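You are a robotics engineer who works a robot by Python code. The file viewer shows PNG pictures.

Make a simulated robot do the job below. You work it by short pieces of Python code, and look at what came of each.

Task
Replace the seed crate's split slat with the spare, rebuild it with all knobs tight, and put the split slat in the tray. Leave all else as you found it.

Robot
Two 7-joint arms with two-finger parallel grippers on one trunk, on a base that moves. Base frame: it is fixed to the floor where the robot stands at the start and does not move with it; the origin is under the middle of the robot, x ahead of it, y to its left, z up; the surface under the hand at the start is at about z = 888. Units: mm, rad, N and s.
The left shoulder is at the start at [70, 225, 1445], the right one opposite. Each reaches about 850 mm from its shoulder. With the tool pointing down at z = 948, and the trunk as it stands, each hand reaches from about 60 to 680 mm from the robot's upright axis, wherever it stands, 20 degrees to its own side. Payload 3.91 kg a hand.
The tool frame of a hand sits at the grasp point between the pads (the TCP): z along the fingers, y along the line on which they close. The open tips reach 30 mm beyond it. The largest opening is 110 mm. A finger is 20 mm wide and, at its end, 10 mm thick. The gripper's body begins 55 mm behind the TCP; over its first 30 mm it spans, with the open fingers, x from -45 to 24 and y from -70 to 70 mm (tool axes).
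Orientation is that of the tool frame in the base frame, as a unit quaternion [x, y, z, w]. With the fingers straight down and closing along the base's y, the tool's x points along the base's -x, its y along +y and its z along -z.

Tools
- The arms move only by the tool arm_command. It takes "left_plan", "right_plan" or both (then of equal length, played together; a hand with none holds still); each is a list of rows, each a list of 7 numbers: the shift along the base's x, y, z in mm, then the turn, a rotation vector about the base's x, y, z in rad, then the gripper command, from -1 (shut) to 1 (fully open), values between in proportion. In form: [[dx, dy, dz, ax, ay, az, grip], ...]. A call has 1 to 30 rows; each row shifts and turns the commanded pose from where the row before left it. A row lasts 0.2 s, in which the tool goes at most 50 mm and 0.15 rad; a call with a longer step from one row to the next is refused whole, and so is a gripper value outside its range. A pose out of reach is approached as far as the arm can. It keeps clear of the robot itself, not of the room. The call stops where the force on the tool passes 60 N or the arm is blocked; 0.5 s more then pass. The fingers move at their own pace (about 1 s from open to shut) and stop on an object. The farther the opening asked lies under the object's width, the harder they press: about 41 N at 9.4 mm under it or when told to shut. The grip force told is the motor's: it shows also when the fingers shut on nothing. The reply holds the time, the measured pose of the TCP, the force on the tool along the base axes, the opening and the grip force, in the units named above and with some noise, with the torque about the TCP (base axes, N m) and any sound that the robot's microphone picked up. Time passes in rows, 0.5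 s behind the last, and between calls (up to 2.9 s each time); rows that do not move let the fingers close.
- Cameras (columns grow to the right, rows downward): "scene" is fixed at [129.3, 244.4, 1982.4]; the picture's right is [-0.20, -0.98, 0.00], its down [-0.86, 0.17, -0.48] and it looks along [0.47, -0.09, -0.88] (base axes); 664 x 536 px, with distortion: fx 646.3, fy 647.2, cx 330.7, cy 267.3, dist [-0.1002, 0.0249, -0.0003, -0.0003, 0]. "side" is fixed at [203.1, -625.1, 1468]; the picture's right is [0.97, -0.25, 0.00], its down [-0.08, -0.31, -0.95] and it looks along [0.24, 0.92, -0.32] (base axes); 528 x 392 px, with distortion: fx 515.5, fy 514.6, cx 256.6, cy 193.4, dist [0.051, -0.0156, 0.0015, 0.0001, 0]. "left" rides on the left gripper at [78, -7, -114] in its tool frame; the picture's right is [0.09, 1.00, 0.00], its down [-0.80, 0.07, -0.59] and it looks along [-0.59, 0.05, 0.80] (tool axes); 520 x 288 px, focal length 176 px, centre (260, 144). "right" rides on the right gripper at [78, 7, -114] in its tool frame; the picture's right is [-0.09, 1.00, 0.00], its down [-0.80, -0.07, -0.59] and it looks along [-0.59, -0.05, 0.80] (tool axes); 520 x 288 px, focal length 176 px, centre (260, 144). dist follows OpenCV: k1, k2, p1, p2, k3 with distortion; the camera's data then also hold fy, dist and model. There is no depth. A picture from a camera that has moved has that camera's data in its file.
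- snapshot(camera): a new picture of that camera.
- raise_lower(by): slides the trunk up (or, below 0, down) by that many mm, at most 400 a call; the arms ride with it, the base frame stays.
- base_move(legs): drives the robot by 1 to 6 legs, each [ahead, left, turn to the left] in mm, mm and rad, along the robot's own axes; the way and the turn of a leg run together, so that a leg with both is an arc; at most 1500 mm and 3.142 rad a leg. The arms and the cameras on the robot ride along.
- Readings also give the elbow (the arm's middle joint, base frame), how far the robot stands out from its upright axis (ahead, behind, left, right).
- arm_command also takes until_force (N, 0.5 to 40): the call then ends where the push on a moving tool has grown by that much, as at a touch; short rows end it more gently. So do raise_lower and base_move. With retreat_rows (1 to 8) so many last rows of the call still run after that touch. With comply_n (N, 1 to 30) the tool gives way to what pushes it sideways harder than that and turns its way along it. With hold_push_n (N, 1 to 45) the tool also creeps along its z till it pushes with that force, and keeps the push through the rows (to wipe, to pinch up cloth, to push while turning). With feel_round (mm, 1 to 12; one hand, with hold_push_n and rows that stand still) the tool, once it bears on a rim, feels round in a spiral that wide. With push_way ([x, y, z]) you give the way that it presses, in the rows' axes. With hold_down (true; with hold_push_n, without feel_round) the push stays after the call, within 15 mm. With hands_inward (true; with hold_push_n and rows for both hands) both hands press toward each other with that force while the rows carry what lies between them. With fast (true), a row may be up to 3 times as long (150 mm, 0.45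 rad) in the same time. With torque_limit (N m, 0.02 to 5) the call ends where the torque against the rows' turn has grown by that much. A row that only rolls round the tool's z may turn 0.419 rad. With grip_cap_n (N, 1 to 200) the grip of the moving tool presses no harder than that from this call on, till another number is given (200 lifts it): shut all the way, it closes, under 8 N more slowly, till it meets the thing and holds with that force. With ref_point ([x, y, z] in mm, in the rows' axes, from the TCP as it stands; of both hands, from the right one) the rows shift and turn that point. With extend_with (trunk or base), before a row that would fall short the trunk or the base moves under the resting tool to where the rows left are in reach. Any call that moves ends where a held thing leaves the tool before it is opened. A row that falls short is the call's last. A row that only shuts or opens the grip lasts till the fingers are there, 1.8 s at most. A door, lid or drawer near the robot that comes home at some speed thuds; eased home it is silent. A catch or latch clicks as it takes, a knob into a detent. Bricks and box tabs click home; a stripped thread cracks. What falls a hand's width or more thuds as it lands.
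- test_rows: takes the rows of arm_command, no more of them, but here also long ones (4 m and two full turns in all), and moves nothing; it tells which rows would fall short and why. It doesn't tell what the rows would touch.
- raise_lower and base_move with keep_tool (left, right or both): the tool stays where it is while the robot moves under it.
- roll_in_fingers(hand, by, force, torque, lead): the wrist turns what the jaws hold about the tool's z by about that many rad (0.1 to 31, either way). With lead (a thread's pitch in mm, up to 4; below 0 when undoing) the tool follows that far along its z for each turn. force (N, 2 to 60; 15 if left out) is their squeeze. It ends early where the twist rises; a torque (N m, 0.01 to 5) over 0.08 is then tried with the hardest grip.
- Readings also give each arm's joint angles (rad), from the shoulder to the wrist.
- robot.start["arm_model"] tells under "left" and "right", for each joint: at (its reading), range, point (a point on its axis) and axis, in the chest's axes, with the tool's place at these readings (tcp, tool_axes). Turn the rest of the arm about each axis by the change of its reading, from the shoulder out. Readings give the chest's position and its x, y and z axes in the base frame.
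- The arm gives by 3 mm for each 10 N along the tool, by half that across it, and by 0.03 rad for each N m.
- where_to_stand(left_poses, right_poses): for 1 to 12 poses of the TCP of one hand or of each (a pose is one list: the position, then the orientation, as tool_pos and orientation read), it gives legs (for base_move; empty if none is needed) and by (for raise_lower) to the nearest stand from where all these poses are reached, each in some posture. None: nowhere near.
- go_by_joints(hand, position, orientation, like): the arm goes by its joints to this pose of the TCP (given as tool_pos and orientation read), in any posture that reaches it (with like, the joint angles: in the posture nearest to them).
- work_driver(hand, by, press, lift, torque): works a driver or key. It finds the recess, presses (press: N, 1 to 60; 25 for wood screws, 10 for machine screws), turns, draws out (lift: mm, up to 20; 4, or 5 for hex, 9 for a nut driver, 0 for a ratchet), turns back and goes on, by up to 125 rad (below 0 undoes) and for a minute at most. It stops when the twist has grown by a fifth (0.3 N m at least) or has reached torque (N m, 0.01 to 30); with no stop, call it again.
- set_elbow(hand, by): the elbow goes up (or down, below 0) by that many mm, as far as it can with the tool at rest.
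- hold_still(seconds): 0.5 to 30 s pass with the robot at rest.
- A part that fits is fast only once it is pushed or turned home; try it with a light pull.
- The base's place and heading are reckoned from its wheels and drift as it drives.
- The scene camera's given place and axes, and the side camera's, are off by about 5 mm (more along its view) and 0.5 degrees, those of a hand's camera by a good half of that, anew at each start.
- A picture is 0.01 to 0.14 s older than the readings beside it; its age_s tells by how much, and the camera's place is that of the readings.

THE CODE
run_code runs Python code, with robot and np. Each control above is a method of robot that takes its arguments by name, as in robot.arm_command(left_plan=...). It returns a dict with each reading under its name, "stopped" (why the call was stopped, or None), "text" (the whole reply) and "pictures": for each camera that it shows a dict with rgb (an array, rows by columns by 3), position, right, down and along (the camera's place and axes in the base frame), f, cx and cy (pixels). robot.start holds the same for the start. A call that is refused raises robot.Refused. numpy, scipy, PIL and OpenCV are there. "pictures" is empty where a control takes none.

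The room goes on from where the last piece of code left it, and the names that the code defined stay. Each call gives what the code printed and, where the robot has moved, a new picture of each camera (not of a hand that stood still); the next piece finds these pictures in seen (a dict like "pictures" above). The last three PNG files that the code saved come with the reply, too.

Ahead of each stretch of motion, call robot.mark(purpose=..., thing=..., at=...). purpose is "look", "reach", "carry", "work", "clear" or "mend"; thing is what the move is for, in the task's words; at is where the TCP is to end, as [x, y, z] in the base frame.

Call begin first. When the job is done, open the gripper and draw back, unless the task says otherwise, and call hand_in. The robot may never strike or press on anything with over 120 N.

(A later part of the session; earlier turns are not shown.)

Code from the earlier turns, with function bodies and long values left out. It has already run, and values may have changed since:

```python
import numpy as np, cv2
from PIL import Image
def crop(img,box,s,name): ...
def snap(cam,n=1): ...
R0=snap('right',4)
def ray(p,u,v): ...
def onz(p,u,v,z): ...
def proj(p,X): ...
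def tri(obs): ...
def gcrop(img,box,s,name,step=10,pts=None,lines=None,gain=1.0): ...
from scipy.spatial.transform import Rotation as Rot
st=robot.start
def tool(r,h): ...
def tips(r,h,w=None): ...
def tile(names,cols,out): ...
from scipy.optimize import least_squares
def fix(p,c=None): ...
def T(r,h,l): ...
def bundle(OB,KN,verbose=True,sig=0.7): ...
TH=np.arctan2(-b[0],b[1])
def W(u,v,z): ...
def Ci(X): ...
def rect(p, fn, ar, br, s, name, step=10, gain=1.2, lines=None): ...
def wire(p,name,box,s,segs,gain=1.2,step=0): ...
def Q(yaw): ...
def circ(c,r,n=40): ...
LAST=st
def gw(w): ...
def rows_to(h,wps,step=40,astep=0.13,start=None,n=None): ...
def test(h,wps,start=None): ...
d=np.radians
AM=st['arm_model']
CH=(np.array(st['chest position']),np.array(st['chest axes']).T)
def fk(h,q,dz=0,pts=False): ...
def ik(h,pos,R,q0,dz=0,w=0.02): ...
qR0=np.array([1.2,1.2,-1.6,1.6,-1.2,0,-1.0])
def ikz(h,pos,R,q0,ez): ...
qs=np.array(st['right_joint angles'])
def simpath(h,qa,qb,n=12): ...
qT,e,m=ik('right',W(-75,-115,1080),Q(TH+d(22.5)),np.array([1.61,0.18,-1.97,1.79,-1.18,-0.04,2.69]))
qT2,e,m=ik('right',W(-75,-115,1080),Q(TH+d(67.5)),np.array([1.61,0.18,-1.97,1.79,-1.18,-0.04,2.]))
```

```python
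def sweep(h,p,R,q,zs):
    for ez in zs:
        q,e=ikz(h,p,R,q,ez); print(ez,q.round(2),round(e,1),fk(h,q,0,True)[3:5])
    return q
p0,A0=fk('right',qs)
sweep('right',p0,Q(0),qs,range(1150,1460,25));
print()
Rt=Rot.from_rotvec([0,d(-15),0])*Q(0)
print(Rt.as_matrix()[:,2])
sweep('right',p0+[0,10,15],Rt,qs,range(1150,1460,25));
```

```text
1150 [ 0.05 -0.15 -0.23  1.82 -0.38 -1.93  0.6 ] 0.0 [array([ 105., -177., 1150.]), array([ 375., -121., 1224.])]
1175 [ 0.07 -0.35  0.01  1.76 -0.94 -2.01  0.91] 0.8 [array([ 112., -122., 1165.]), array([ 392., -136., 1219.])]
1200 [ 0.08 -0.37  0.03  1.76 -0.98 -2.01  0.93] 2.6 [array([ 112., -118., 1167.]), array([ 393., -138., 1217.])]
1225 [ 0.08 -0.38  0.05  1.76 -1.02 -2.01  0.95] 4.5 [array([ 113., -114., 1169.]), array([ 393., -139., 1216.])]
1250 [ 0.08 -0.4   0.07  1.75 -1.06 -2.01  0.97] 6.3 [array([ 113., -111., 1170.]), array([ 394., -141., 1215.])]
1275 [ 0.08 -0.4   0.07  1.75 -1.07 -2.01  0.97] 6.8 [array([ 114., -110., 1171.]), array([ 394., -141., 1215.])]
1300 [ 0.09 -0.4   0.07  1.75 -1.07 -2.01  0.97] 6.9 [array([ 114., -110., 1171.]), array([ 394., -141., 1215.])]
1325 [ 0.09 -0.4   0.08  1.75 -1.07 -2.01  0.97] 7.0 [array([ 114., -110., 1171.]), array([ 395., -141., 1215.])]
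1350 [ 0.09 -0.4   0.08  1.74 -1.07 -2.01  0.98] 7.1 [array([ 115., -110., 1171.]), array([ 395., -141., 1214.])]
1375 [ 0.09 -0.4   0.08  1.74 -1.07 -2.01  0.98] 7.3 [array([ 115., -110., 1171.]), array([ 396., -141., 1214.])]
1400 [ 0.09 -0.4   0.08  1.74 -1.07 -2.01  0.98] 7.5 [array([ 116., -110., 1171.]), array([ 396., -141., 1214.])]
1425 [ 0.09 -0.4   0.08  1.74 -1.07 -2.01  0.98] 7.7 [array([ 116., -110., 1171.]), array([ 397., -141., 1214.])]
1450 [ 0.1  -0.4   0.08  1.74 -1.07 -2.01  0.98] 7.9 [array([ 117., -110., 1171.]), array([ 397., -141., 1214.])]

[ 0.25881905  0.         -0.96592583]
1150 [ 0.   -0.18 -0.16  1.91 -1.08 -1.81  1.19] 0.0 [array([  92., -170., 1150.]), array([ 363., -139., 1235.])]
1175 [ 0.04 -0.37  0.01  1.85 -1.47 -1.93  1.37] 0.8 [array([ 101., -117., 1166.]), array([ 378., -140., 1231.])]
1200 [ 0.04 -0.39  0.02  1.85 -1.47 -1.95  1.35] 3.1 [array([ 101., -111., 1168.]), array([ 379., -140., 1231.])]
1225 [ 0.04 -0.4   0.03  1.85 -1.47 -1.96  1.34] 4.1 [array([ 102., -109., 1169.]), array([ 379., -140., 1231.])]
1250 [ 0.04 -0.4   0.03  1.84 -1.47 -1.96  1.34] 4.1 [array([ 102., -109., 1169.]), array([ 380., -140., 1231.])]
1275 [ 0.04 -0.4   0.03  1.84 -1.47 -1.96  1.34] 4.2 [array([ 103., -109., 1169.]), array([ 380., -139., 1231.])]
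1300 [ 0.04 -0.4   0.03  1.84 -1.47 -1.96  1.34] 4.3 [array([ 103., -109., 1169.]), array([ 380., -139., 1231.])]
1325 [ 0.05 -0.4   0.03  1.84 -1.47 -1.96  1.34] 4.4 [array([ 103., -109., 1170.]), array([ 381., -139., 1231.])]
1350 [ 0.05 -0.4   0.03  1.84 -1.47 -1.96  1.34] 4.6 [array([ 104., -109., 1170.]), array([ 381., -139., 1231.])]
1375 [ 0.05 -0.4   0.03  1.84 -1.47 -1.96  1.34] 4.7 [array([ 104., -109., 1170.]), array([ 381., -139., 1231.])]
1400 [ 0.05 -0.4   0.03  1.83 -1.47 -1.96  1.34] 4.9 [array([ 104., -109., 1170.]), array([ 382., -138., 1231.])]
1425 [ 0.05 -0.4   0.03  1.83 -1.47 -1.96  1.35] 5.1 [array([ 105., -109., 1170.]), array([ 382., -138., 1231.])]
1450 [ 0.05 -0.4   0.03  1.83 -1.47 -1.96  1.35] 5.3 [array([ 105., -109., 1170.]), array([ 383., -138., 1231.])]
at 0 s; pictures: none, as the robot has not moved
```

```python
def jac(h,q):
    p0,A0=fk(h,q); J=np.zeros((6,7))
    for i in range(7):
        dq=np.zeros(7); dq[i]=1e-5; p,A=fk(h,q+dq)
        J[:3,i]=(p-p0)/1e-5; J[3:,i]=200*Rot.from_matrix(A@A0.T).as_rotvec()/1e-5
    return J
def solve(h,q,p,R):
    for it in range(30):
        pp,A=fk(h,q); e=np.concatenate([p-pp,200*Rot.from_matrix(R.as_matrix()@A.T).as_rotvec()])
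        if np.linalg.norm(e)<0.05: break
        dq=np.linalg.pinv(jac(h,q))@e; q=q+dq*min(1,0.2/np.abs(dq).max())
    return q
def selfm(h,q,p,R,n=60,ds=0.1,sgn=1,every=4):
    lo,hi=np.array(AM[h]['range']).T
    q=solve(h,q,p,R); prev=None
    for k in range(n):
        v=np.linalg.svd(jac(h,q))[2][-1]
        if prev is None:
            dy=np.array(fk(h,q+0.1*v,0,True)[3])[1]-fk(h,q,0,True)[3][1]
            v=v*np.sign(-dy)*sgn
        elif v@prev<0: v=-v
        prev=v
        if k%every==0: print(k,q.round(2),'margin %.2f'%np.minimum(q-lo,hi-q).min(),fk(h,q,0,True)[3:5])
        q=solve(h,q+ds*v,p,R)
selfm('right',qs,p0,Q(0),n=56)
print()
selfm('right',qs,p0+[0,10,15],Rt,n=56)
```

```text
0 [ 0.05 -0.14 -0.24  1.82 -0.35 -1.93  0.58] margin 0.08 [array([ 106., -180., 1150.]), array([ 375., -120., 1225.])]
4 [ 0.07 -0.04 -0.36  1.83 -0.03 -1.92  0.4 ] margin 0.09 [array([ 111., -206., 1147.]), array([ 368., -109., 1225.])]
8 [ 0.12  0.05 -0.49  1.83  0.29 -1.92  0.21] margin 0.08 [array([ 124., -230., 1149.]), array([ 365.,  -96., 1225.])]
12 [ 0.19  0.12 -0.62  1.8   0.6  -1.95  0.03] margin 0.06 [array([ 143., -251., 1154.]), array([ 364.,  -84., 1223.])]
16 [ 0.28  0.2  -0.76  1.77  0.9  -2.   -0.14] margin 0.00 [array([ 168., -270., 1164.]), array([ 366.,  -72., 1219.])]
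20 [ 0.41  0.26 -0.92  1.72  1.19 -2.09 -0.29] margin -0.08 [array([ 198., -287., 1179.]), array([ 371.,  -63., 1214.])]
24 [ 0.55  0.32 -1.11  1.66  1.45 -2.21 -0.4 ] margin -0.20 [array([ 231., -303., 1202.]), array([ 378.,  -58., 1206.])]
28 [ 0.72  0.36 -1.33  1.61  1.67 -2.36 -0.47] margin -0.35 [array([ 264., -314., 1232.]), array([ 386.,  -58., 1198.])]
32 [ 0.9   0.38 -1.57  1.56  1.86 -2.53 -0.48] margin -0.53 [array([ 295., -317., 1268.]), array([ 396.,  -62., 1189.])]
36 [ 1.08  0.36 -1.82  1.51  2.03 -2.71 -0.46] margin -0.71 [array([ 323., -312., 1306.]), array([ 406.,  -68., 1183.])]
40 [ 1.25  0.29 -2.07  1.46  2.19 -2.9  -0.4 ] margin -0.89 [array([ 345., -296., 1344.]), array([ 417.,  -75., 1178.])]
44 [ 1.39  0.2  -2.31  1.41  2.36 -3.08 -0.31] margin -1.07 [array([ 361., -269., 1379.]), array([ 429.,  -80., 1176.])]
48 [ 1.5   0.07 -2.54  1.36  2.54 -3.24 -0.18] margin -1.24 [array([ 369., -234., 1408.]), array([ 441.,  -83., 1176.])]
52 [ 1.58 -0.08 -2.75  1.32  2.74 -3.38 -0.01] margin -1.37 [array([ 369., -193., 1428.]), array([ 451.,  -82., 1178.])]

0 [-0.    0.05 -0.4   1.98 -0.38 -1.73  0.77] margin 0.28 [array([  88., -233., 1145.]), array([ 336., -123., 1234.])]
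4 [ 0.02  0.13 -0.51  1.99 -0.06 -1.72  0.58] margin 0.29 [array([  95., -254., 1146.]), array([ 327., -112., 1232.])]
8 [ 0.07  0.19 -0.62  1.99  0.27 -1.73  0.38] margin 0.28 [array([ 107., -271., 1150.]), array([ 321.,  -99., 1230.])]
12 [ 0.14  0.24 -0.74  1.97  0.58 -1.74  0.19] margin 0.26 [array([ 126., -285., 1155.]), array([ 318.,  -86., 1228.])]
16 [ 0.23  0.28 -0.87  1.94  0.89 -1.78  0.01] margin 0.23 [array([ 150., -295., 1163.]), array([ 317.,  -72., 1226.])]
20 [ 0.35  0.32 -1.01  1.9   1.2  -1.84 -0.16] margin 0.17 [array([ 180., -304., 1176.]), array([ 320.,  -60., 1222.])]
24 [ 0.5   0.36 -1.18  1.85  1.48 -1.93 -0.29] margin -0.01 [array([ 215., -314., 1196.]), array([ 326.,  -51., 1217.])]
28 [ 0.68  0.39 -1.39  1.8   1.72 -2.06 -0.36] margin -0.25 [array([ 253., -322., 1226.]), array([ 334.,  -48., 1209.])]
32 [ 0.88  0.4  -1.62  1.76  1.91 -2.21 -0.36] margin -0.45 [array([ 289., -324., 1263.]), array([ 342.,  -50., 1201.])]
36 [ 1.08  0.37 -1.87  1.72  2.08 -2.37 -0.32] margin -0.62 [array([ 321., -317., 1305.]), array([ 351.,  -55., 1195.])]
40 [ 1.27  0.3  -2.11  1.68  2.24 -2.53 -0.25] margin -0.78 [array([ 346., -298., 1348.]), array([ 360.,  -61., 1189.])]
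44 [ 1.43  0.18 -2.35  1.65  2.41 -2.69 -0.14] margin -0.94 [array([ 363., -267., 1390.]), array([ 371.,  -67., 1186.])]
48 [ 1.56  0.03 -2.57  1.61  2.58 -2.84 -0.01] margin -1.11 [array([ 371., -224., 1425.]), array([ 381.,  -71., 1184.])]
52 [ 1.66 -0.15 -2.79  1.59  2.76 -2.95  0.16] margin -1.29 [array([ 367., -174., 1451.]), array([ 390.,  -74., 1185.])]
at 0 s; pictures: none, as the robot has not moved
```

```python
from scipy.optimize import minimize
lo,hi=np.array(AM['right']['range']).T
goal=W(-75,-115,1085)
def pathcost(qm,det=False):
    c=0;P=[]
    pm,Am=fk('right',qm)
    for s in np.linspace(0,1,9)[1:]:
        q=qs+(qm-qs)*s; p,A=fk('right',q)
        ln=p0+(pm-p0)*s
        c+=np.sum((p-ln)**2)/8*0.5
        for l in ((0,62,30),(0,-62,30)):
            t=Ci(p+A@np.array(l)); c+=20*max(0,1035+s*25-t[2])**2+5*max(0,t[0]-70)**2
    tilt=np.degrees(np.arccos(np.clip(-Am[2,2],-1,1)))
    c+=np.sum((pm-goal)**2)*1.0+3*tilt**2
    c+=1e5*max(0,-0.55-qm[5])**2+1e5*max(0,-1.3-qm[4])**2
    yaw=np.degrees(np.arctan2(-Am[0,1],Am[1,1])); c+=2*(yaw-10)**2
    return c
r=minimize(pathcost,qT,method='L-BFGS-B',bounds=list(zip(lo+.1,hi-.1)),options=dict(maxiter=60))
qm=r.x; print(qm.round(2),r.fun); simpath('right',qs,qm); pm,Am=fk('right',qm); print(Am.round(2),fk('right',qm,0,True)[3])
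```

```text
[ 0.41  0.57 -0.69  2.09 -1.32 -0.6   2.18] 8493.083288912043
0.00 tcp [ 433.  -82. 1061.] tilt nan tips [[-19.0, -145.0, 1031.0], [-29.0, -265.0, 1031.0]] cam [-114. -197. 1181.] j6 [ -24. -205. 1251.]
0.08 tcp [ 459.  -79. 1074.] tilt 9 tips [[13.0, -145.0, 1044.0], [1.0, -264.0, 1044.0]] cam [-105. -193. 1178.] j6 [ -28. -201. 1261.]
0.17 tcp [ 480.  -72. 1089.] tilt 18 tips [[39.0, -140.0, 1061.0], [26.0, -259.0, 1059.0]] cam [ -98. -188. 1176.] j6 [ -33. -196. 1270.]
0.25 tcp [ 496.  -61. 1104.] tilt 25 tips [[58.0, -130.0, 1080.0], [47.0, -249.0, 1073.0]] cam [ -92. -182. 1175.] j6 [ -40. -194. 1276.]
0.33 tcp [ 505.  -48. 1117.] tilt 31 tips [[69.0, -116.0, 1099.0], [62.0, -235.0, 1085.0]] cam [ -88. -176. 1175.] j6 [ -47. -191. 1280.]
0.42 tcp [ 507.  -34. 1129.] tilt 36 tips [[72.0, -101.0, 1115.0], [70.0, -219.0, 1094.0]] cam [ -89. -170. 1176.] j6 [ -55. -190. 1283.]
0.50 tcp [ 503.  -20. 1137.] tilt 40 tips [[66.0, -84.0, 1128.0], [71.0, -201.0, 1100.0]] cam [ -93. -165. 1176.] j6 [ -63. -190. 1283.]
0.58 tcp [ 493.   -7. 1142.] tilt 42 tips [[54.0, -70.0, 1137.0], [66.0, -184.0, 1102.0]] cam [-102. -162. 1177.] j6 [ -72. -192. 1283.]
0.67 tcp [ 477.    3. 1142.] tilt 43 tips [[35.0, -57.0, 1141.0], [54.0, -168.0, 1099.0]] cam [-114. -161. 1177.] j6 [ -82. -195. 1281.]
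0.75 tcp [ 457.    9. 1139.] tilt 43 tips [[12.0, -50.0, 1141.0], [34.0, -157.0, 1092.0]] cam [-129. -163. 1178.] j6 [ -90. -201. 1278.]
0.83 tcp [ 433.   10. 1132.] tilt 41 tips [[-15.0, -47.0, 1137.0], [9.0, -151.0, 1083.0]] cam [-147. -169. 1179.] j6 [ -99. -208. 1275.]
0.92 tcp [ 407.    5. 1124.] tilt 39 tips [[-45.0, -49.0, 1130.0], [-21.0, -151.0, 1071.0]] cam [-167. -178. 1182.] j6 [-107. -216. 1271.]
1.00 tcp [ 378.   -6. 1114.] tilt 36 tips [[-76.0, -58.0, 1121.0], [-56.0, -159.0, 1059.0]] cam [-187. -191. 1186.] j6 [-116. -228. 1268.]
[[-0.96 -0.23  0.18]
 [-0.1   0.83  0.56]
 [-0.28  0.51 -0.81]] [ 188. -378. 1214.]
at 0 s; pictures: none, as the robot has not moved
```

```python
qT,e,m=ik('right',W(-75,-115.3,1082),Q(TH+d(22.5)),np.array([1.61,0.18,-1.97,1.79,-1.18,-0.04,2.69])); pT,_=fk('right',qT)
def pathcost2(qm):
    c=0; prev=p0; Ls=0
    for qa,qb in((qs,qm),(qm,qT)):
        for s in np.linspace(0,1,8)[1:]:
            q=qa+(qb-qa)*s; p,A=fk('right',q); Ls+=np.linalg.norm(p-prev); prev=p
            tilt=np.degrees(np.arccos(np.clip(-A[2,2],-1,1))); c+=0.3*tilt**2
            for l in ((0,62,30),(0,-62,30)):
                t=Ci(p+A@np.array(l)); zmin=1045 if t[1]>-150 else 1020
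                c+=30*max(0,zmin-t[2])**2+5*max(0,t[0]-70)**2
    return c+0.15*Ls**2
r=minimize(pathcost2,qm,method='L-BFGS-B',bounds=list(zip(lo+.12,hi-.12)),options=dict(maxiter=50))
qm2=r.x; print(qm2.round(2),r.fun); simpath('right',qs,qm2,8); simpath('right',qm2,qT,8); pm,Am=fk('right',qm2); print(fk('right',qm2,0,True)[3])
```

```text
[ 0.51  0.62 -0.89  1.97 -1.3  -1.02  1.79] 30095.522703893264
0.00 tcp [ 433.  -82. 1061.] tilt nan tips [[-19.0, -145.0, 1031.0], [-29.0, -265.0, 1031.0]] cam [-114. -197. 1181.] j6 [ -24. -205. 1251.]
0.12 tcp [ 464.  -77. 1078.] tilt 12 tips [[16.0, -144.0, 1045.0], [10.0, -264.0, 1052.0]] cam [-104. -192. 1178.] j6 [ -29. -191. 1264.]
0.25 tcp [ 485.  -67. 1093.] tilt 21 tips [[39.0, -137.0, 1060.0], [39.0, -256.0, 1070.0]] cam [ -98. -188. 1174.] j6 [ -38. -180. 1271.]
0.38 tcp [ 495.  -55. 1104.] tilt 28 tips [[50.0, -125.0, 1071.0], [58.0, -245.0, 1083.0]] cam [ -95. -186. 1168.] j6 [ -49. -173. 1271.]
0.50 tcp [ 496.  -45. 1107.] tilt 33 tips [[50.0, -114.0, 1075.0], [67.0, -233.0, 1087.0]] cam [ -97. -188. 1160.] j6 [ -61. -172. 1267.]
0.62 tcp [ 488.  -40. 1101.] tilt 34 tips [[38.0, -108.0, 1070.0], [65.0, -225.0, 1083.0]] cam [-105. -195. 1150.] j6 [ -73. -176. 1258.]
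0.75 tcp [ 473.  -44. 1089.] tilt 33 tips [[17.0, -111.0, 1058.0], [53.0, -225.0, 1070.0]] cam [-117. -208. 1140.] j6 [ -85. -187. 1247.]
0.88 tcp [ 453.  -59. 1071.] tilt 30 tips [[-10.0, -125.0, 1040.0], [33.0, -237.0, 1051.0]] cam [-133. -228. 1131.] j6 [ -95. -204. 1236.]
1.00 tcp [ 428.  -87. 1052.] tilt 24 tips [[-41.0, -152.0, 1020.0], [6.0, -262.0, 1030.0]] cam [-153. -255. 1125.] j6 [-106. -226. 1225.]
0.00 tcp [ 428.  -87. 1052.] tilt 24 tips [[-41.0, -152.0, 1020.0], [6.0, -262.0, 1030.0]] cam [-153. -255. 1125.] j6 [-106. -226. 1225.]
0.12 tcp [ 421.  -34. 1065.] tilt 25 tips [[-48.0, -96.0, 1040.0], [4.0, -205.0, 1036.0]] cam [-150. -216. 1137.] j6 [-102. -196. 1238.]
0.25 tcp [ 408.    8. 1077.] tilt 25 tips [[-61.0, -53.0, 1057.0], [-4.0, -158.0, 1042.0]] cam [-153. -183. 1150.] j6 [ -99. -168. 1249.]
0.38 tcp [ 392.   38. 1084.] tilt 24 tips [[-77.0, -22.0, 1068.0], [-18.0, -123.0, 1046.0]] cam [-158. -159. 1162.] j6 [ -99. -145. 1258.]
0.50 tcp [ 377.   55. 1088.] tilt 22 tips [[-94.0, -4.0, 1072.0], [-33.0, -104.0, 1047.0]] cam [-164. -143. 1172.] j6 [-100. -127. 1264.]
0.62 tcp [ 365.   59. 1087.] tilt 18 tips [[-107.0, 0.0, 1070.0], [-46.0, -100.0, 1046.0]] cam [-169. -135. 1180.] j6 [ -99. -115. 1267.]
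0.75 tcp [ 360.   51. 1083.] tilt 13 tips [[-114.0, -8.0, 1064.0], [-55.0, -111.0, 1044.0]] cam [-170. -135. 1187.] j6 [ -95. -108. 1268.]
0.88 tcp [ 363.   32. 1081.] tilt 7 tips [[-111.0, -29.0, 1057.0], [-57.0, -135.0, 1045.0]] cam [-167. -140. 1194.] j6 [ -87. -109. 1269.]
1.00 tcp [ 375.    3. 1082.] tilt nan tips [[-98.0, -60.0, 1052.0], [-52.0, -171.0, 1052.0]] cam [-158. -150. 1202.] j6 [ -75. -116. 1272.]
[ 206. -387. 1230.]
at 0 s; pictures: none, as the robot has not moved
```

```python
qT,e,m=ik('right',W(-75,-115.3,1088),Q(TH+d(22.5)),np.array([1.61,0.18,-1.97,1.79,-1.18,-0.04,2.69])); pT,_=fk('right',qT)
def pathcost2(qm):
    c=0; prev=p0; Ls=0
    for j,(qa,qb) in enumerate(((qs,qm),(qm,qT))):
        for s in np.linspace(0,1,8)[1:]:
            q=qa+(qb-qa)*s; p,A=fk('right',q); Ls+=np.linalg.norm(p-prev); prev=p
            tilt=np.degrees(np.arccos(np.clip(-A[2,2],-1,1))); c+=0.3*tilt**2
            for l in ((0,62,30),(0,-62,30)):
                t=Ci(p+A@np.array(l)); zmin=1060 if (j or s>0.3) else 1040
                c+=60*max(0,zmin-t[2])**2+10*max(0,t[0]-70)**2
    return c+0.15*Ls**2
r=minimize(pathcost2,qm2,method='L-BFGS-B',bounds=list(zip(lo+.12,hi-.12)),options=dict(maxiter=50))
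qm2=r.x; print(qm2.round(2),r.fun); simpath('right',qs,qm2,8); simpath('right',qm2,qT,8); pm,Am=fk('right',qm2); print(fk('right',qm2,0,True)[3])
```

```text
[ 0.57  0.24 -0.99  1.8  -1.35 -1.8   1.68] 27812.3152938086
0.00 tcp [ 433.  -82. 1061.] tilt nan tips [[-19.0, -145.0, 1031.0], [-29.0, -265.0, 1031.0]] cam [-114. -197. 1181.] j6 [ -24. -205. 1251.]
0.12 tcp [ 449.  -66. 1079.] tilt 8 tips [[-2.0, -134.0, 1045.0], [-4.0, -253.0, 1054.0]] cam [-109. -180. 1188.] j6 [ -28. -176. 1267.]
0.25 tcp [ 461.  -52. 1095.] tilt 15 tips [[10.0, -123.0, 1056.0], [15.0, -241.0, 1075.0]] cam [-108. -166. 1191.] j6 [ -36. -149. 1278.]
0.38 tcp [ 468.  -39. 1107.] tilt 23 tips [[19.0, -113.0, 1065.0], [29.0, -229.0, 1093.0]] cam [-109. -155. 1191.] j6 [ -48. -127. 1282.]
0.50 tcp [ 473.  -29. 1115.] tilt 29 tips [[26.0, -106.0, 1070.0], [40.0, -219.0, 1108.0]] cam [-112. -149. 1186.] j6 [ -61. -111. 1281.]
0.62 tcp [ 475.  -22. 1120.] tilt 35 tips [[29.0, -102.0, 1072.0], [48.0, -211.0, 1119.0]] cam [-115. -147. 1179.] j6 [ -76. -100. 1275.]
0.75 tcp [ 476.  -19. 1121.] tilt 41 tips [[31.0, -102.0, 1071.0], [53.0, -206.0, 1126.0]] cam [-117. -151. 1170.] j6 [ -89.  -94. 1265.]
0.88 tcp [ 477.  -21. 1120.] tilt 46 tips [[32.0, -107.0, 1067.0], [57.0, -206.0, 1130.0]] cam [-120. -160. 1160.] j6 [-101.  -96. 1252.]
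1.00 tcp [ 477.  -28. 1116.] tilt 50 tips [[32.0, -117.0, 1061.0], [60.0, -210.0, 1132.0]] cam [-120. -174. 1149.] j6 [-111. -104. 1238.]
0.00 tcp [ 477.  -28. 1116.] tilt 50 tips [[32.0, -117.0, 1061.0], [60.0, -210.0, 1132.0]] cam [-120. -174. 1149.] j6 [-111. -104. 1238.]
0.12 tcp [ 472.   22. 1120.] tilt 46 tips [[25.0, -58.0, 1073.0], [64.0, -158.0, 1127.0]] cam [-118. -144. 1153.] j6 [-113.  -88. 1252.]
0.25 tcp [ 457.   60. 1121.] tilt 42 tips [[7.0, -13.0, 1080.0], [58.0, -114.0, 1118.0]] cam [-123. -120. 1156.] j6 [-116.  -77. 1262.]
0.38 tcp [ 438.   85. 1117.] tilt 38 tips [[-18.0, 16.0, 1081.0], [43.0, -84.0, 1105.0]] cam [-132. -106. 1160.] j6 [-116.  -71. 1267.]
0.50 tcp [ 418.   95. 1109.] tilt 32 tips [[-43.0, 29.0, 1077.0], [24.0, -70.0, 1090.0]] cam [-143. -101. 1164.] j6 [-116.  -69. 1270.]
0.62 tcp [ 400.   90. 1099.] tilt 25 tips [[-66.0, 25.0, 1070.0], [3.0, -73.0, 1073.0]] cam [-152. -105. 1169.] j6 [-111.  -73. 1271.]
0.75 tcp [ 387.   72. 1090.] tilt 18 tips [[-83.0, 7.0, 1062.0], [-17.0, -93.0, 1060.0]] cam [-158. -117. 1177.] j6 [-103.  -82. 1271.]
0.88 tcp [ 379.   41. 1085.] tilt 9 tips [[-94.0, -22.0, 1057.0], [-35.0, -127.0, 1054.0]] cam [-160. -132. 1190.] j6 [ -90.  -96. 1273.]
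1.00 tcp [ 375.    3. 1088.] tilt nan tips [[-98.0, -60.0, 1058.0], [-52.0, -171.0, 1058.0]] cam [-158. -150. 1208.] j6 [ -75. -116. 1278.]
[ 238. -281. 1201.]
at 0 s; pictures: none, as the robot has not moved
```

```python
qa=np.array([0.51,0.62,-0.89,1.97,-1.3,-1.02,1.79]); pa,Aa=fk('right',qa)
Ra=Rot.from_matrix(Aa); pa2=pa+[-5,5,45]
qm2=solve('right',qa,pa2,Ra); print(qm2.round(2),pa2.round(1),Ra.as_quat().round(4))
simpath('right',qs,qm2,8); simpath('right',qm2,qT,8)
```

```text
[ 0.6   0.54 -0.84  2.03 -1.66 -0.99  2.11] [ 421.   -80.6 1097.3] [-0.2467  0.9459  0.0111  0.2104]
0.00 tcp [ 433.  -82. 1061.] tilt nan tips [[-19.0, -145.0, 1031.0], [-29.0, -265.0, 1031.0]] cam [-114. -197. 1181.] j6 [ -24. -205. 1251.]
0.12 tcp [ 468.  -73. 1086.] tilt 13 tips [[21.0, -141.0, 1054.0], [15.0, -261.0, 1060.0]] cam [-102. -189. 1183.] j6 [ -30. -189. 1272.]
0.25 tcp [ 491.  -58. 1111.] tilt 24 tips [[47.0, -128.0, 1080.0], [47.0, -248.0, 1087.0]] cam [ -95. -182. 1185.] j6 [ -40. -176. 1285.]
0.38 tcp [ 501.  -41. 1129.] tilt 31 tips [[58.0, -111.0, 1100.0], [67.0, -230.0, 1107.0]] cam [ -93. -177. 1185.] j6 [ -53. -168. 1291.]
0.50 tcp [ 498.  -27. 1138.] tilt 36 tips [[53.0, -95.0, 1111.0], [73.0, -213.0, 1117.0]] cam [ -97. -176. 1182.] j6 [ -67. -165. 1291.]
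0.62 tcp [ 486.  -20. 1137.] tilt 38 tips [[37.0, -86.0, 1111.0], [67.0, -202.0, 1117.0]] cam [-106. -182. 1178.] j6 [ -80. -169. 1288.]
0.75 tcp [ 467.  -25. 1128.] tilt 36 tips [[12.0, -90.0, 1100.0], [52.0, -203.0, 1107.0]] cam [-121. -196. 1172.] j6 [ -92. -180. 1282.]
0.88 tcp [ 445.  -45. 1113.] tilt 31 tips [[-17.0, -109.0, 1084.0], [29.0, -220.0, 1091.0]] cam [-139. -219. 1169.] j6 [-104. -197. 1275.]
1.00 tcp [ 421.  -81. 1097.] tilt 24 tips [[-48.0, -145.0, 1065.0], [-0.0, -255.0, 1075.0]] cam [-159. -249. 1170.] j6 [-113. -220. 1270.]
0.00 tcp [ 421.  -81. 1097.] tilt 24 tips [[-48.0, -145.0, 1065.0], [-0.0, -255.0, 1075.0]] cam [-159. -249. 1170.] j6 [-113. -220. 1270.]
0.12 tcp [ 410.  -35. 1104.] tilt 23 tips [[-59.0, -97.0, 1077.0], [-6.0, -205.0, 1076.0]] cam [-159. -213. 1180.] j6 [-108. -190. 1279.]
0.25 tcp [3.960e+02 1.000e+00 1.109e+03] tilt 21 tips [[-73.0, -59.0, 1086.0], [-18.0, -165.0, 1076.0]] cam [-163. -184. 1189.] j6 [-107. -163. 1286.]
0.38 tcp [ 381.   27. 1110.] tilt 20 tips [[-90.0, -32.0, 1090.0], [-31.0, -136.0, 1075.0]] cam [-169. -162. 1195.] j6 [-108. -141. 1289.]
0.50 tcp [ 368.   42. 1108.] tilt 17 tips [[-104.0, -17.0, 1088.0], [-45.0, -120.0, 1071.0]] cam [-174. -146. 1200.] j6 [-108. -123. 1290.]
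0.62 tcp [ 359.   47. 1103.] tilt 14 tips [[-114.0, -13.0, 1082.0], [-55.0, -116.0, 1065.0]] cam [-177. -138. 1202.] j6 [-106. -112. 1287.]
0.75 tcp [ 356.   41. 1096.] tilt 10 tips [[-117.0, -19.0, 1073.0], [-61.0, -124.0, 1060.0]] cam [-176. -136. 1204.] j6 [-100. -106. 1284.]
0.88 tcp [ 361.   26. 1090.] tilt 5 tips [[-112.0, -35.0, 1064.0], [-60.0, -143.0, 1056.0]] cam [-170. -140. 1205.] j6 [ -90. -107. 1280.]
1.00 tcp [ 375.    3. 1088.] tilt nan tips [[-98.0, -60.0, 1058.0], [-52.0, -171.0, 1058.0]] cam [-158. -150. 1208.] j6 [ -75. -116. 1278.]
at 0 s; pictures: none, as the robot has not moved
```

```python
b=list(zip(lo+.14,hi-.14)); b[5]=(-1.0,-0.3)
r=minimize(pathcost2,np.array([0.7,0.55,-1.0,1.97,-1.3,-0.9,1.9]),method='L-BFGS-B',bounds=b,options=dict(maxiter=60))
qm2=r.x; print(qm2.round(2),r.fun); simpath('right',qs,qm2,8); simpath('right',qm2,qT,8); pm,Am=fk('right',qm2); print(fk('right',qm2,0,True)[3])
```

```text
[ 0.58  0.55 -0.85  1.95 -1.33 -1.    2.13] 35456.20766008043
0.00 tcp [ 433.  -82. 1061.] tilt nan tips [[-19.0, -145.0, 1031.0], [-29.0, -265.0, 1031.0]] cam [-114. -197. 1181.] j6 [ -24. -205. 1251.]
0.12 tcp [ 468.  -74. 1082.] tilt 12 tips [[22.0, -142.0, 1051.0], [12.0, -262.0, 1055.0]] cam [-101. -187. 1181.] j6 [ -27. -191. 1268.]
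0.25 tcp [ 492.  -62. 1103.] tilt 22 tips [[52.0, -132.0, 1073.0], [43.0, -252.0, 1077.0]] cam [ -91. -178. 1181.] j6 [ -33. -179. 1279.]
0.38 tcp [ 506.  -47. 1119.] tilt 30 tips [[69.0, -118.0, 1092.0], [64.0, -237.0, 1094.0]] cam [ -86. -170. 1179.] j6 [ -42. -172. 1284.]
0.50 tcp [ 510.  -34. 1128.] tilt 35 tips [[73.0, -103.0, 1105.0], [74.0, -223.0, 1102.0]] cam [ -86. -166. 1175.] j6 [ -52. -168. 1284.]
0.62 tcp [ 505.  -25. 1129.] tilt 37 tips [[67.0, -92.0, 1109.0], [75.0, -212.0, 1102.0]] cam [ -91. -167. 1170.] j6 [ -61. -171. 1280.]
0.75 tcp [ 494.  -25. 1122.] tilt 37 tips [[52.0, -90.0, 1103.0], [66.0, -208.0, 1093.0]] cam [-102. -173. 1164.] j6 [ -71. -178. 1274.]
0.88 tcp [ 477.  -35. 1109.] tilt 34 tips [[31.0, -98.0, 1090.0], [48.0, -216.0, 1078.0]] cam [-116. -187. 1158.] j6 [ -79. -193. 1266.]
1.00 tcp [ 457.  -57. 1092.] tilt 29 tips [[8.0, -119.0, 1072.0], [23.0, -237.0, 1060.0]] cam [-133. -207. 1154.] j6 [ -86. -212. 1258.]
0.00 tcp [ 457.  -57. 1092.] tilt 29 tips [[8.0, -119.0, 1072.0], [23.0, -237.0, 1060.0]] cam [-133. -207. 1154.] j6 [ -86. -212. 1258.]
0.12 tcp [ 443.   -7. 1104.] tilt 29 tips [[-8.0, -66.0, 1088.0], [18.0, -181.0, 1066.0]] cam [-137. -173. 1168.] j6 [ -85. -181. 1269.]
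0.25 tcp [ 425.   32. 1111.] tilt 29 tips [[-30.0, -26.0, 1099.0], [5.0, -137.0, 1071.0]] cam [-144. -147. 1179.] j6 [ -88. -155. 1278.]
0.38 tcp [ 404.   58. 1114.] tilt 27 tips [[-55.0, 2.0, 1103.0], [-12.0, -106.0, 1071.0]] cam [-154. -129. 1188.] j6 [ -91. -132. 1283.]
0.50 tcp [ 385.   71. 1111.] tilt 24 tips [[-78.0, 15.0, 1100.0], [-30.0, -91.0, 1068.0]] cam [-163. -120. 1194.] j6 [ -95. -116. 1285.]
0.62 tcp [ 370.   71. 1105.] tilt 19 tips [[-96.0, 15.0, 1091.0], [-45.0, -90.0, 1063.0]] cam [-169. -118. 1197.] j6 [ -96. -106. 1284.]
0.75 tcp [ 363.   59. 1097.] tilt 14 tips [[-106.0, 1.0, 1079.0], [-54.0, -105.0, 1057.0]] cam [-171. -123. 1200.] j6 [ -94. -102. 1282.]
0.88 tcp [ 365.   36. 1090.] tilt 7 tips [[-107.0, -24.0, 1067.0], [-57.0, -132.0, 1054.0]] cam [-167. -134. 1203.] j6 [ -87. -106. 1279.]
1.00 tcp [ 375.    3. 1088.] tilt nan tips [[-98.0, -60.0, 1058.0], [-52.0, -171.0, 1058.0]] cam [-158. -150. 1208.] j6 [ -75. -116. 1278.]
[ 227. -369. 1232.]
at 0 s; pictures: none, as the robot has not moved
```

```python
def brief(r,h=None):
    global LAST; LAST=r
    s='t=%.1f stopped=%s'%(r['clock'],r['stopped'])
    for hh in ([h] if h else ['left','right']):
        p,R=tool(r,hh); yaw=np.degrees(np.arctan2(-R[0,1],R[1,1])-TH); tilt=np.degrees(np.arccos(np.clip(-R[2,2],-1,1)))
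        s+='\n %s uvz=%s yaw=%.1f tilt=%.1f F=%s T=%s w=%.1f gf=%.1f j=%s'%(hh,Ci(p).round(1),yaw,tilt,r[hh+'_contact_force'],r[hh+'_ft_torque'],r[hh+'_grip_width'],r[hh+'_gripper_force'],np.round(r[hh+'_joint angles'],2).tolist())
    print(s)
    extra=[l for l in r['text'].split('\n') if not l.startswith(('left_','right_','clock','trunk','robot x','stands','chest'))]
    if extra: print(' |',' '.join(extra))
robot.mark(purpose='reach',thing='near right knob',at=W(-75,-115.3,1041).tolist())
r=robot.go_by_joints(hand='right',position=pm.tolist(),orientation=Rot.from_matrix(Am).as_quat().tolist(),like=qm2.tolist()); brief(r,'right')
if r['stopped'] is None and np.abs(np.array(r['right_joint angles'])-qm2).max()<0.35:
    r=robot.go_by_joints(hand='right',position=W(-75,-115.3,1088).tolist(),orientation=Q(TH+d(22.5)).as_quat().tolist(),like=qT.tolist()); brief(r,'right')
print(r['text'])
```

```text
t=3.1 stopped=None
 right uvz=[   1.9 -183.2 1092.7] yaw=7.7 tilt=29.0 F=[0.2, 0.3, -0.3] T=[-0.03, -0.01, 0.01] w=110.2 gf=0.1 j=[0.58, 0.56, -0.85, 1.97, -1.33, -1.0, 2.13]
t=5.8 stopped=None
 right uvz=[ -74.4 -115.8 1088.6] yaw=22.4 tilt=0.4 F=[-0.9, -0.6, -1.1] T=[-0.03, -0.01, 0.01] w=110.2 gf=0.1 j=[1.62, 0.2, -1.93, 1.82, -1.22, -0.04, 2.7]
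clock: 5.8
left_tool_pos: [457.4, 389.8, 1080.4]
left_orientation: [0.0, 1.0, -0.001, -0.001]
left_contact_force: [0.8, 0.6, -0.1]
left_ft_torque: [0.01, 0.02, 0.0]
left_grip_width: 109.9
left_gripper_force: 0.2
left_joint angles: [1.4, 1.187, -1.679, 1.623, -1.306, -0.079, 2.0]
left_elbow: [198.3, 495.2, 1424.6]
right_tool_pos: [375.5, 2.9, 1088.6]
right_orientation: [-0.235, 0.972, -0.001, -0.003]
right_contact_force: [-0.9, -0.6, -1.1]
right_ft_torque: [-0.03, -0.01, 0.01]
right_grip_width: 110.2
right_gripper_force: 0.1
right_joint angles: [1.618, 0.201, -1.932, 1.824, -1.22, -0.042, 2.704]
right_elbow: [366.3, -267.0, 1453.2]
trunk travel left (down, up): [-940.0, 0.0]
robot x, y, heading: [2.1, 0.7, -0.003]
stands out: [511.0, 265.0, 564.0, 326.0]
chest position: [7.2, 2.5, 1447.7]
chest axes: [[1.0, 0.0, -0.0041], [0.0, 1.0, -0.002], [0.0041, 0.002, 1.0]]
at 6 s; pictures: scene, right, side
```

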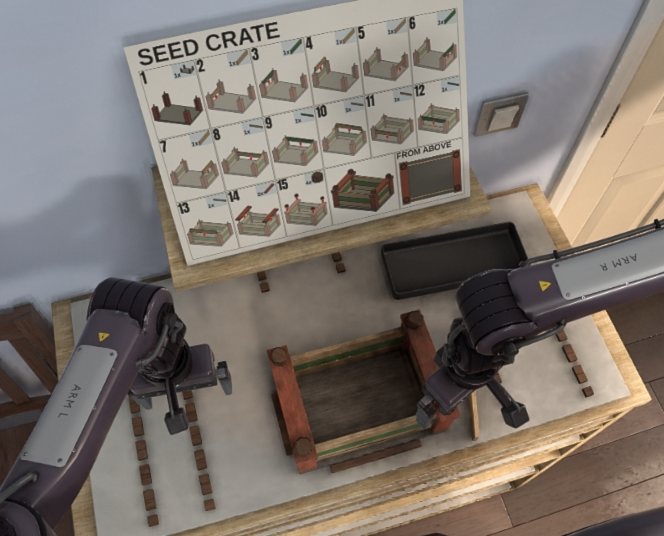

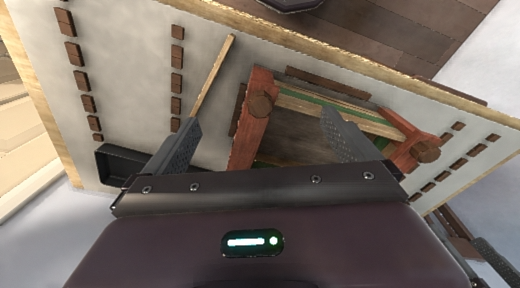

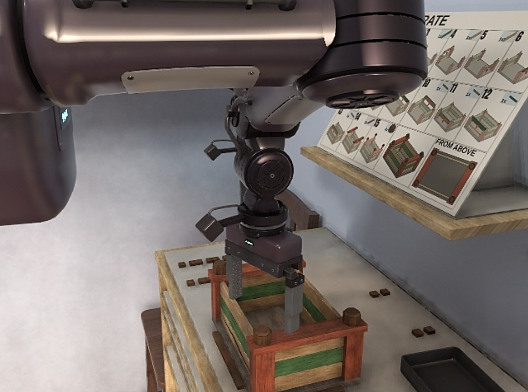

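```python
def snap(cam,n=3):
    ims=[];pos=[];ax=[]
    for i in range(n):
        r=robot.snapshot(camera=cam); p=r['pictures'][cam]
        ims.append(p['rgb'].astype(float)); pos.append(p['position']); ax.append([p['right'],p['down'],p['along']])
    p=dict(p); p['rgb']=np.clip(np.mean(ims,0)+.5,0,255).astype(np.uint8); p['cam']=cam
    p['position']=np.mean(pos,0); p['right'],p['down'],p['along']=np.mean(ax,0)
    return p
def show(*names):
    for n in names: Image.open(n).copy().save(n)
R1=snap('right',4); D1=snap('side',4); S1=snap('scene',4)
gcrop(R1['rgb'],(160,20,460,180),5,'a.png',gain=1.3)
gcrop(D1['rgb'],(190,240,390,392),7,'b.png',gain=1.3)
def octa(c,R,ang): return [(c[0]+R*np.cos(ang+k*np.pi/4),c[1]+R*np.sin(ang+k*np.pi/4)) for k in range(9)]
rect(fix(R1),lambda a,b:W(b,a,1025),(-90,-140),(-50,-100),12,'c1.png',step=5,gain=1.6,lines=[octa((-115,-75),14,0)]);
rect(fix(R0),lambda a,b:W(b,a,1025),(-90,-140),(-50,-100),12,'c2.png',step=5,gain=1.6,lines=[octa((-115,-75),14,0)]);
tile(['c1.png','c2.png'],2,'c.png'); show('a.png','b.png','c.png')
```

```text
at 6 s; pictures: a.png, b.png, c.png
```

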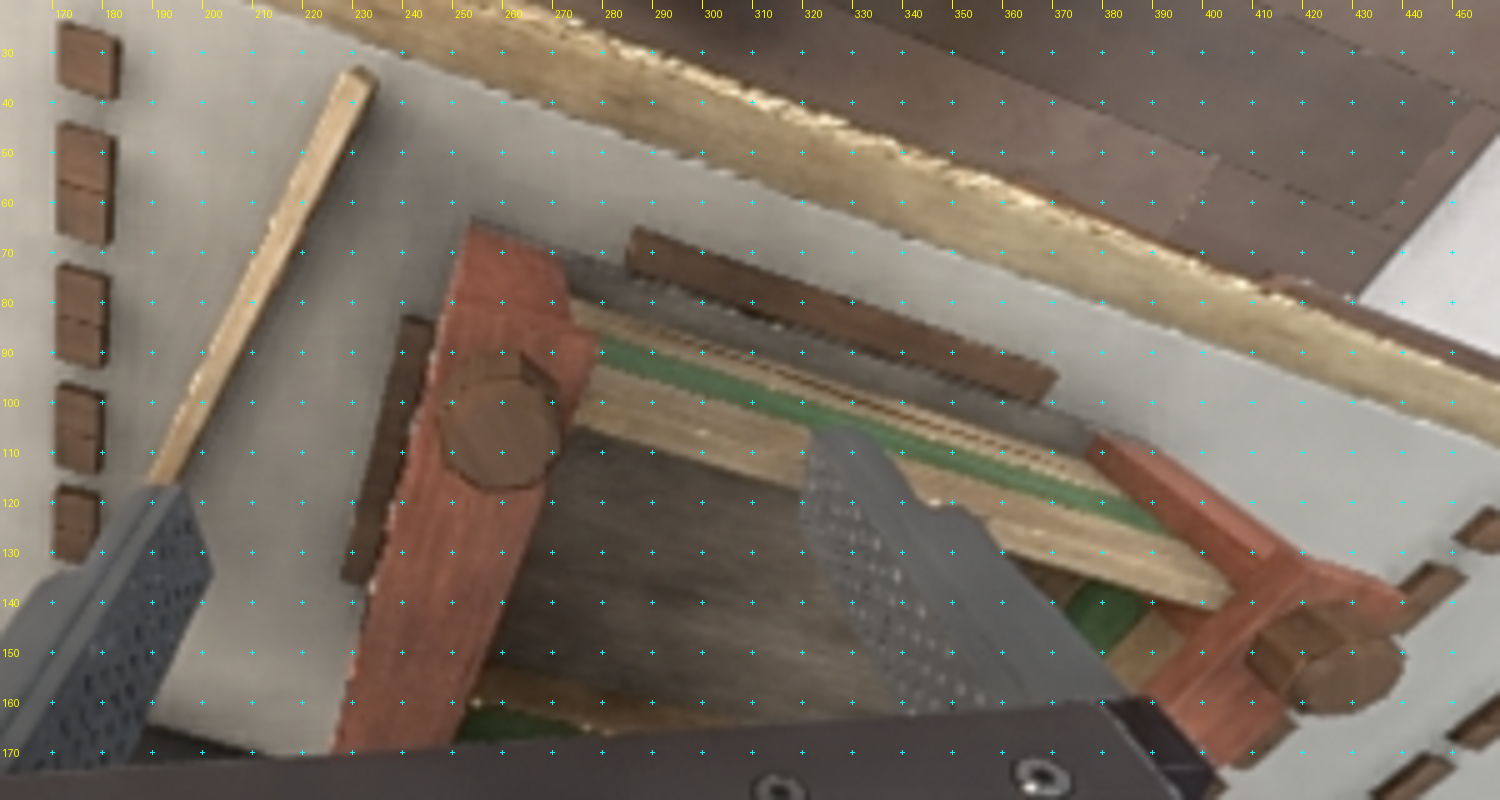

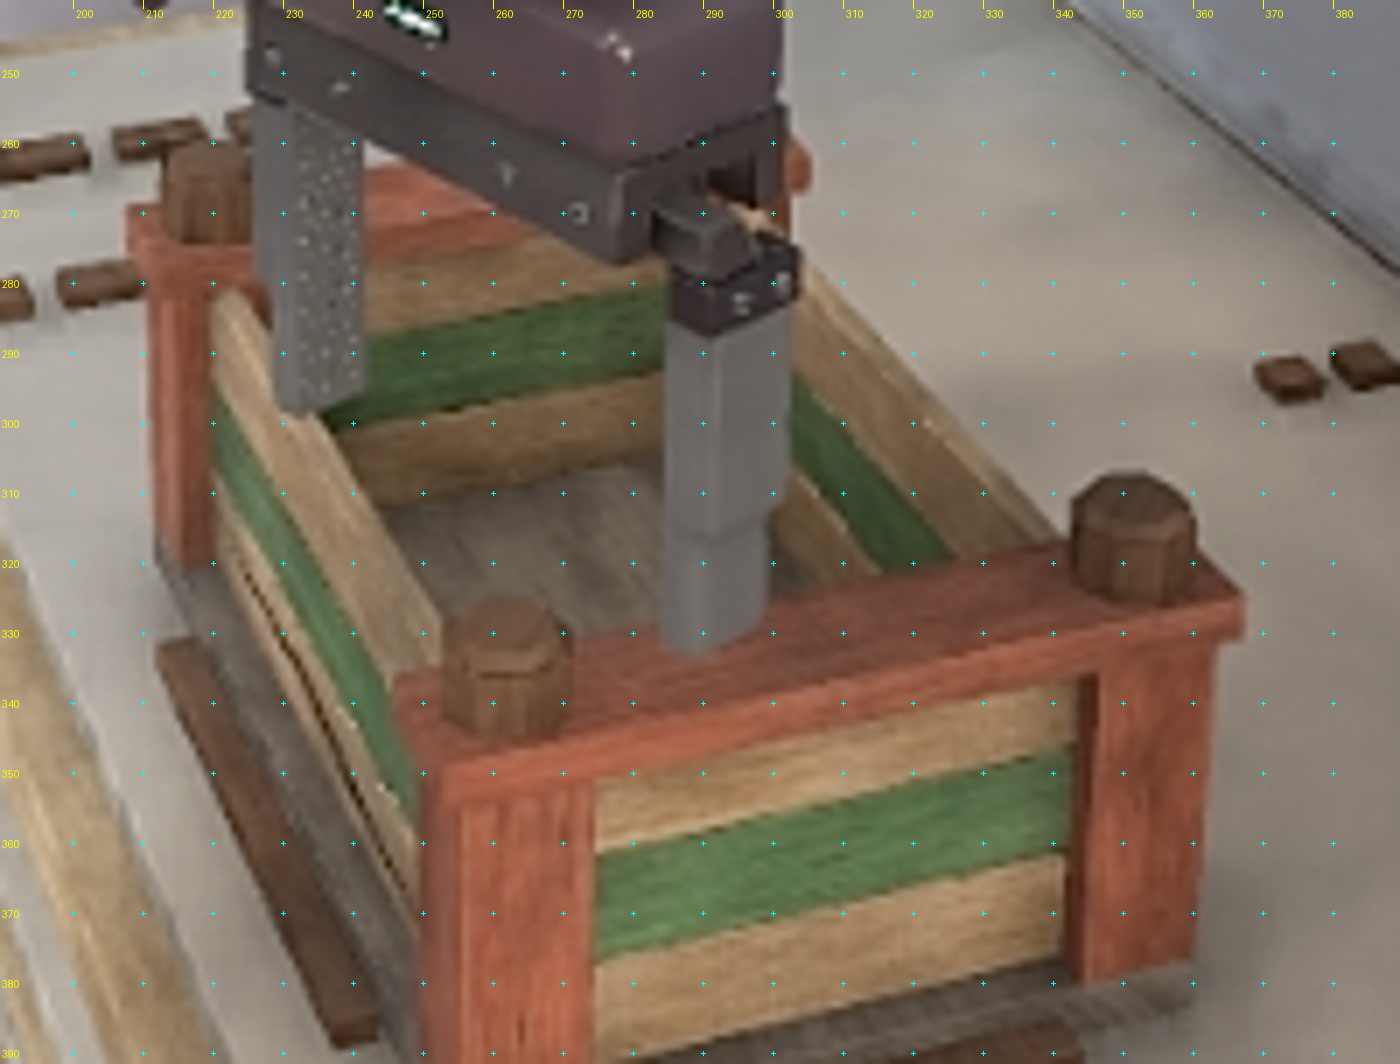

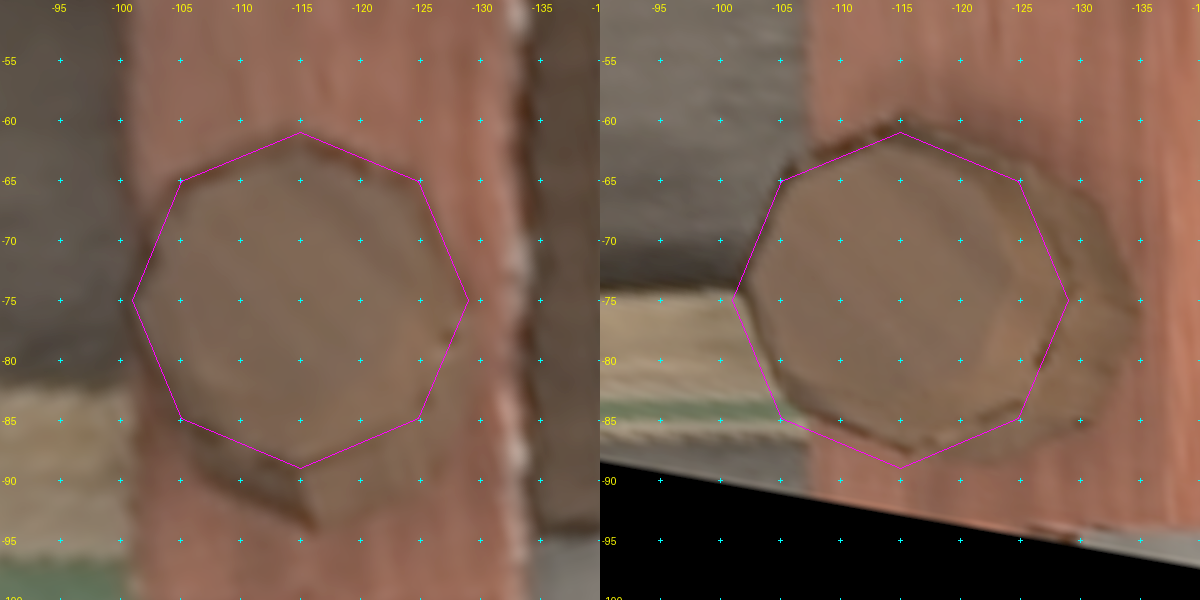

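```python
G={'left':1.0,'right':1.0}
def cur(h):
    return [np.array(LAST[h+'_tool_pos'],float),Rot.from_quat(LAST[h+'_orientation']),G[h]]
def move(h,wps,step=40,astep=0.13,quiet=False,**kw):
    rows,end=rows_to(h,wps,step,astep,start=cur(h))
    assert len(rows)<=30,len(rows)
    r=robot.arm_command(**{h+'_plan':rows},**kw); G[h]=end[2]
    global LAST; LAST=r
    if not quiet: brief(r,h)
    return r
def raw(h,rows,quiet=False,**kw):
    rows=[[float(x) for x in q] for q in rows]
    r=robot.arm_command(**{h+'_plan':rows},**kw); G[h]=rows[-1][6]
    global LAST; LAST=r
    if not quiet: brief(r,h)
    return r
KP={'NR':(-74.6,-115.2)}
y0=Q(TH+d(22.5))
r=move('right',[(W(*KP['NR'],1066),y0,gw(44),3),(W(*KP['NR'],1041),None,None,3),(None,None,None,2)])
```

```text
t=7.5 stopped=None
 right uvz=[ -74.1 -115.  1040.5] yaw=22.5 tilt=0.1 F=[0.0, -0.8, 2.0] T=[0.04, 0.0, -0.01] w=44.4 gf=0.0 j=[1.52, 0.17, -2.0, 1.74, -1.15, -0.12, 2.65]
 | right joints allow a turn about the tool's z of: [0.524, -5.934]
at 8 s; pictures: scene, right, side
```

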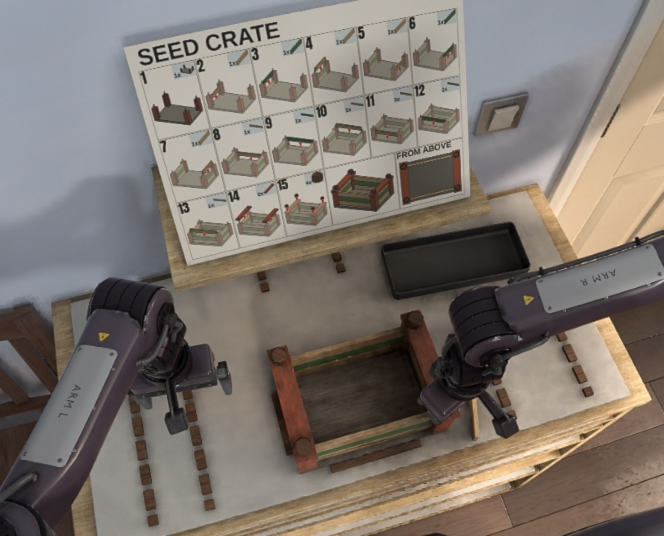

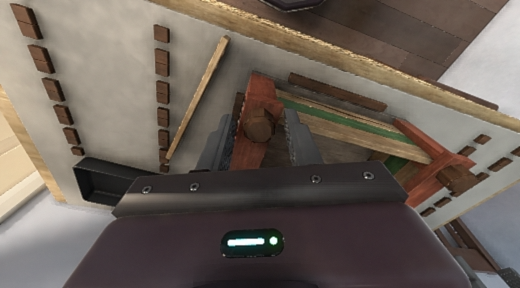

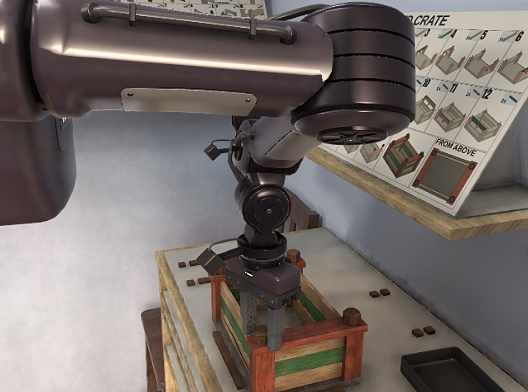

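```python
R2=snap('right',3); D2=snap('side',3); st2=LAST
robot.mark(purpose='work',thing='near right knob',at=W(*KP['NR'],1045).tolist())
r=raw('right',[[0,0,0,0,0,0,-1]])
for i in range(6):
    r=raw('right',[[0,0,0,0,0,0.02 if i<4 else 0.05,-1]],quiet=True,torque_limit=1.0)
    p,R=tool(r,'right'); print(round(np.degrees(np.arctan2(-R[0,1],R[1,1])-TH),2),r['right_ft_torque'],r['right_contact_force'],r['right_grip_width'],r['stopped'])
    if r['stopped'] or abs(r['right_ft_torque'][2])>1: break
brief(r,'right')
gcrop(D2['rgb'],(220,290,320,370),8,'a.png',gain=1.3)
gcrop(snap('right',2)['rgb'],(200,60,330,180),7,'b.png',gain=1.4)
```

```text
t=8.5 stopped=None
 right uvz=[ -74.4 -115.5 1040.9] yaw=22.5 tilt=0.4 F=[0.7, 0.2, 0.8] T=[-0.02, -0.02, 0.14] w=26.0 gf=41.3 j=[1.52, 0.18, -1.99, 1.74, -1.15, -0.13, 2.65]
 | right joints allow a turn about the tool's z of: [0.524, -5.934]
23.06 [0.24, -0.05, -0.19] [0.1, -1.0, 2.6] 26.0 None
24.37 [0.28, 0.04, -0.16] [1.2, 1.8, 1.8] 26.0 None
25.93 [0.21, -0.04, -0.12] [0.4, 0.1, 1.1] 26.0 None
26.76 [-0.25, -0.13, -0.13] [-1.0, 0.7, 1.3] 26.0 None
29.84 [0.04, 0.1, -0.15] [2.7, -0.2, 1.4] 26.0 None
32.63 [0.1, 0.03, -0.09] [2.4, -1.9, 2.0] 26.0 None
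t=11.2 stopped=None
 right uvz=[ -74.2 -115.5 1040.9] yaw=32.6 tilt=0.1 F=[2.4, -1.9, 2.0] T=[0.1, 0.03, -0.09] w=26.0 gf=41.5 j=[1.56, 0.16, -2.03, 1.76, -1.12, -0.09, 2.49]
 | right joints allow a turn about the tool's z of: [0.698, -5.76]
at 11 s; pictures: scene, right, side, a.png, b.png
```

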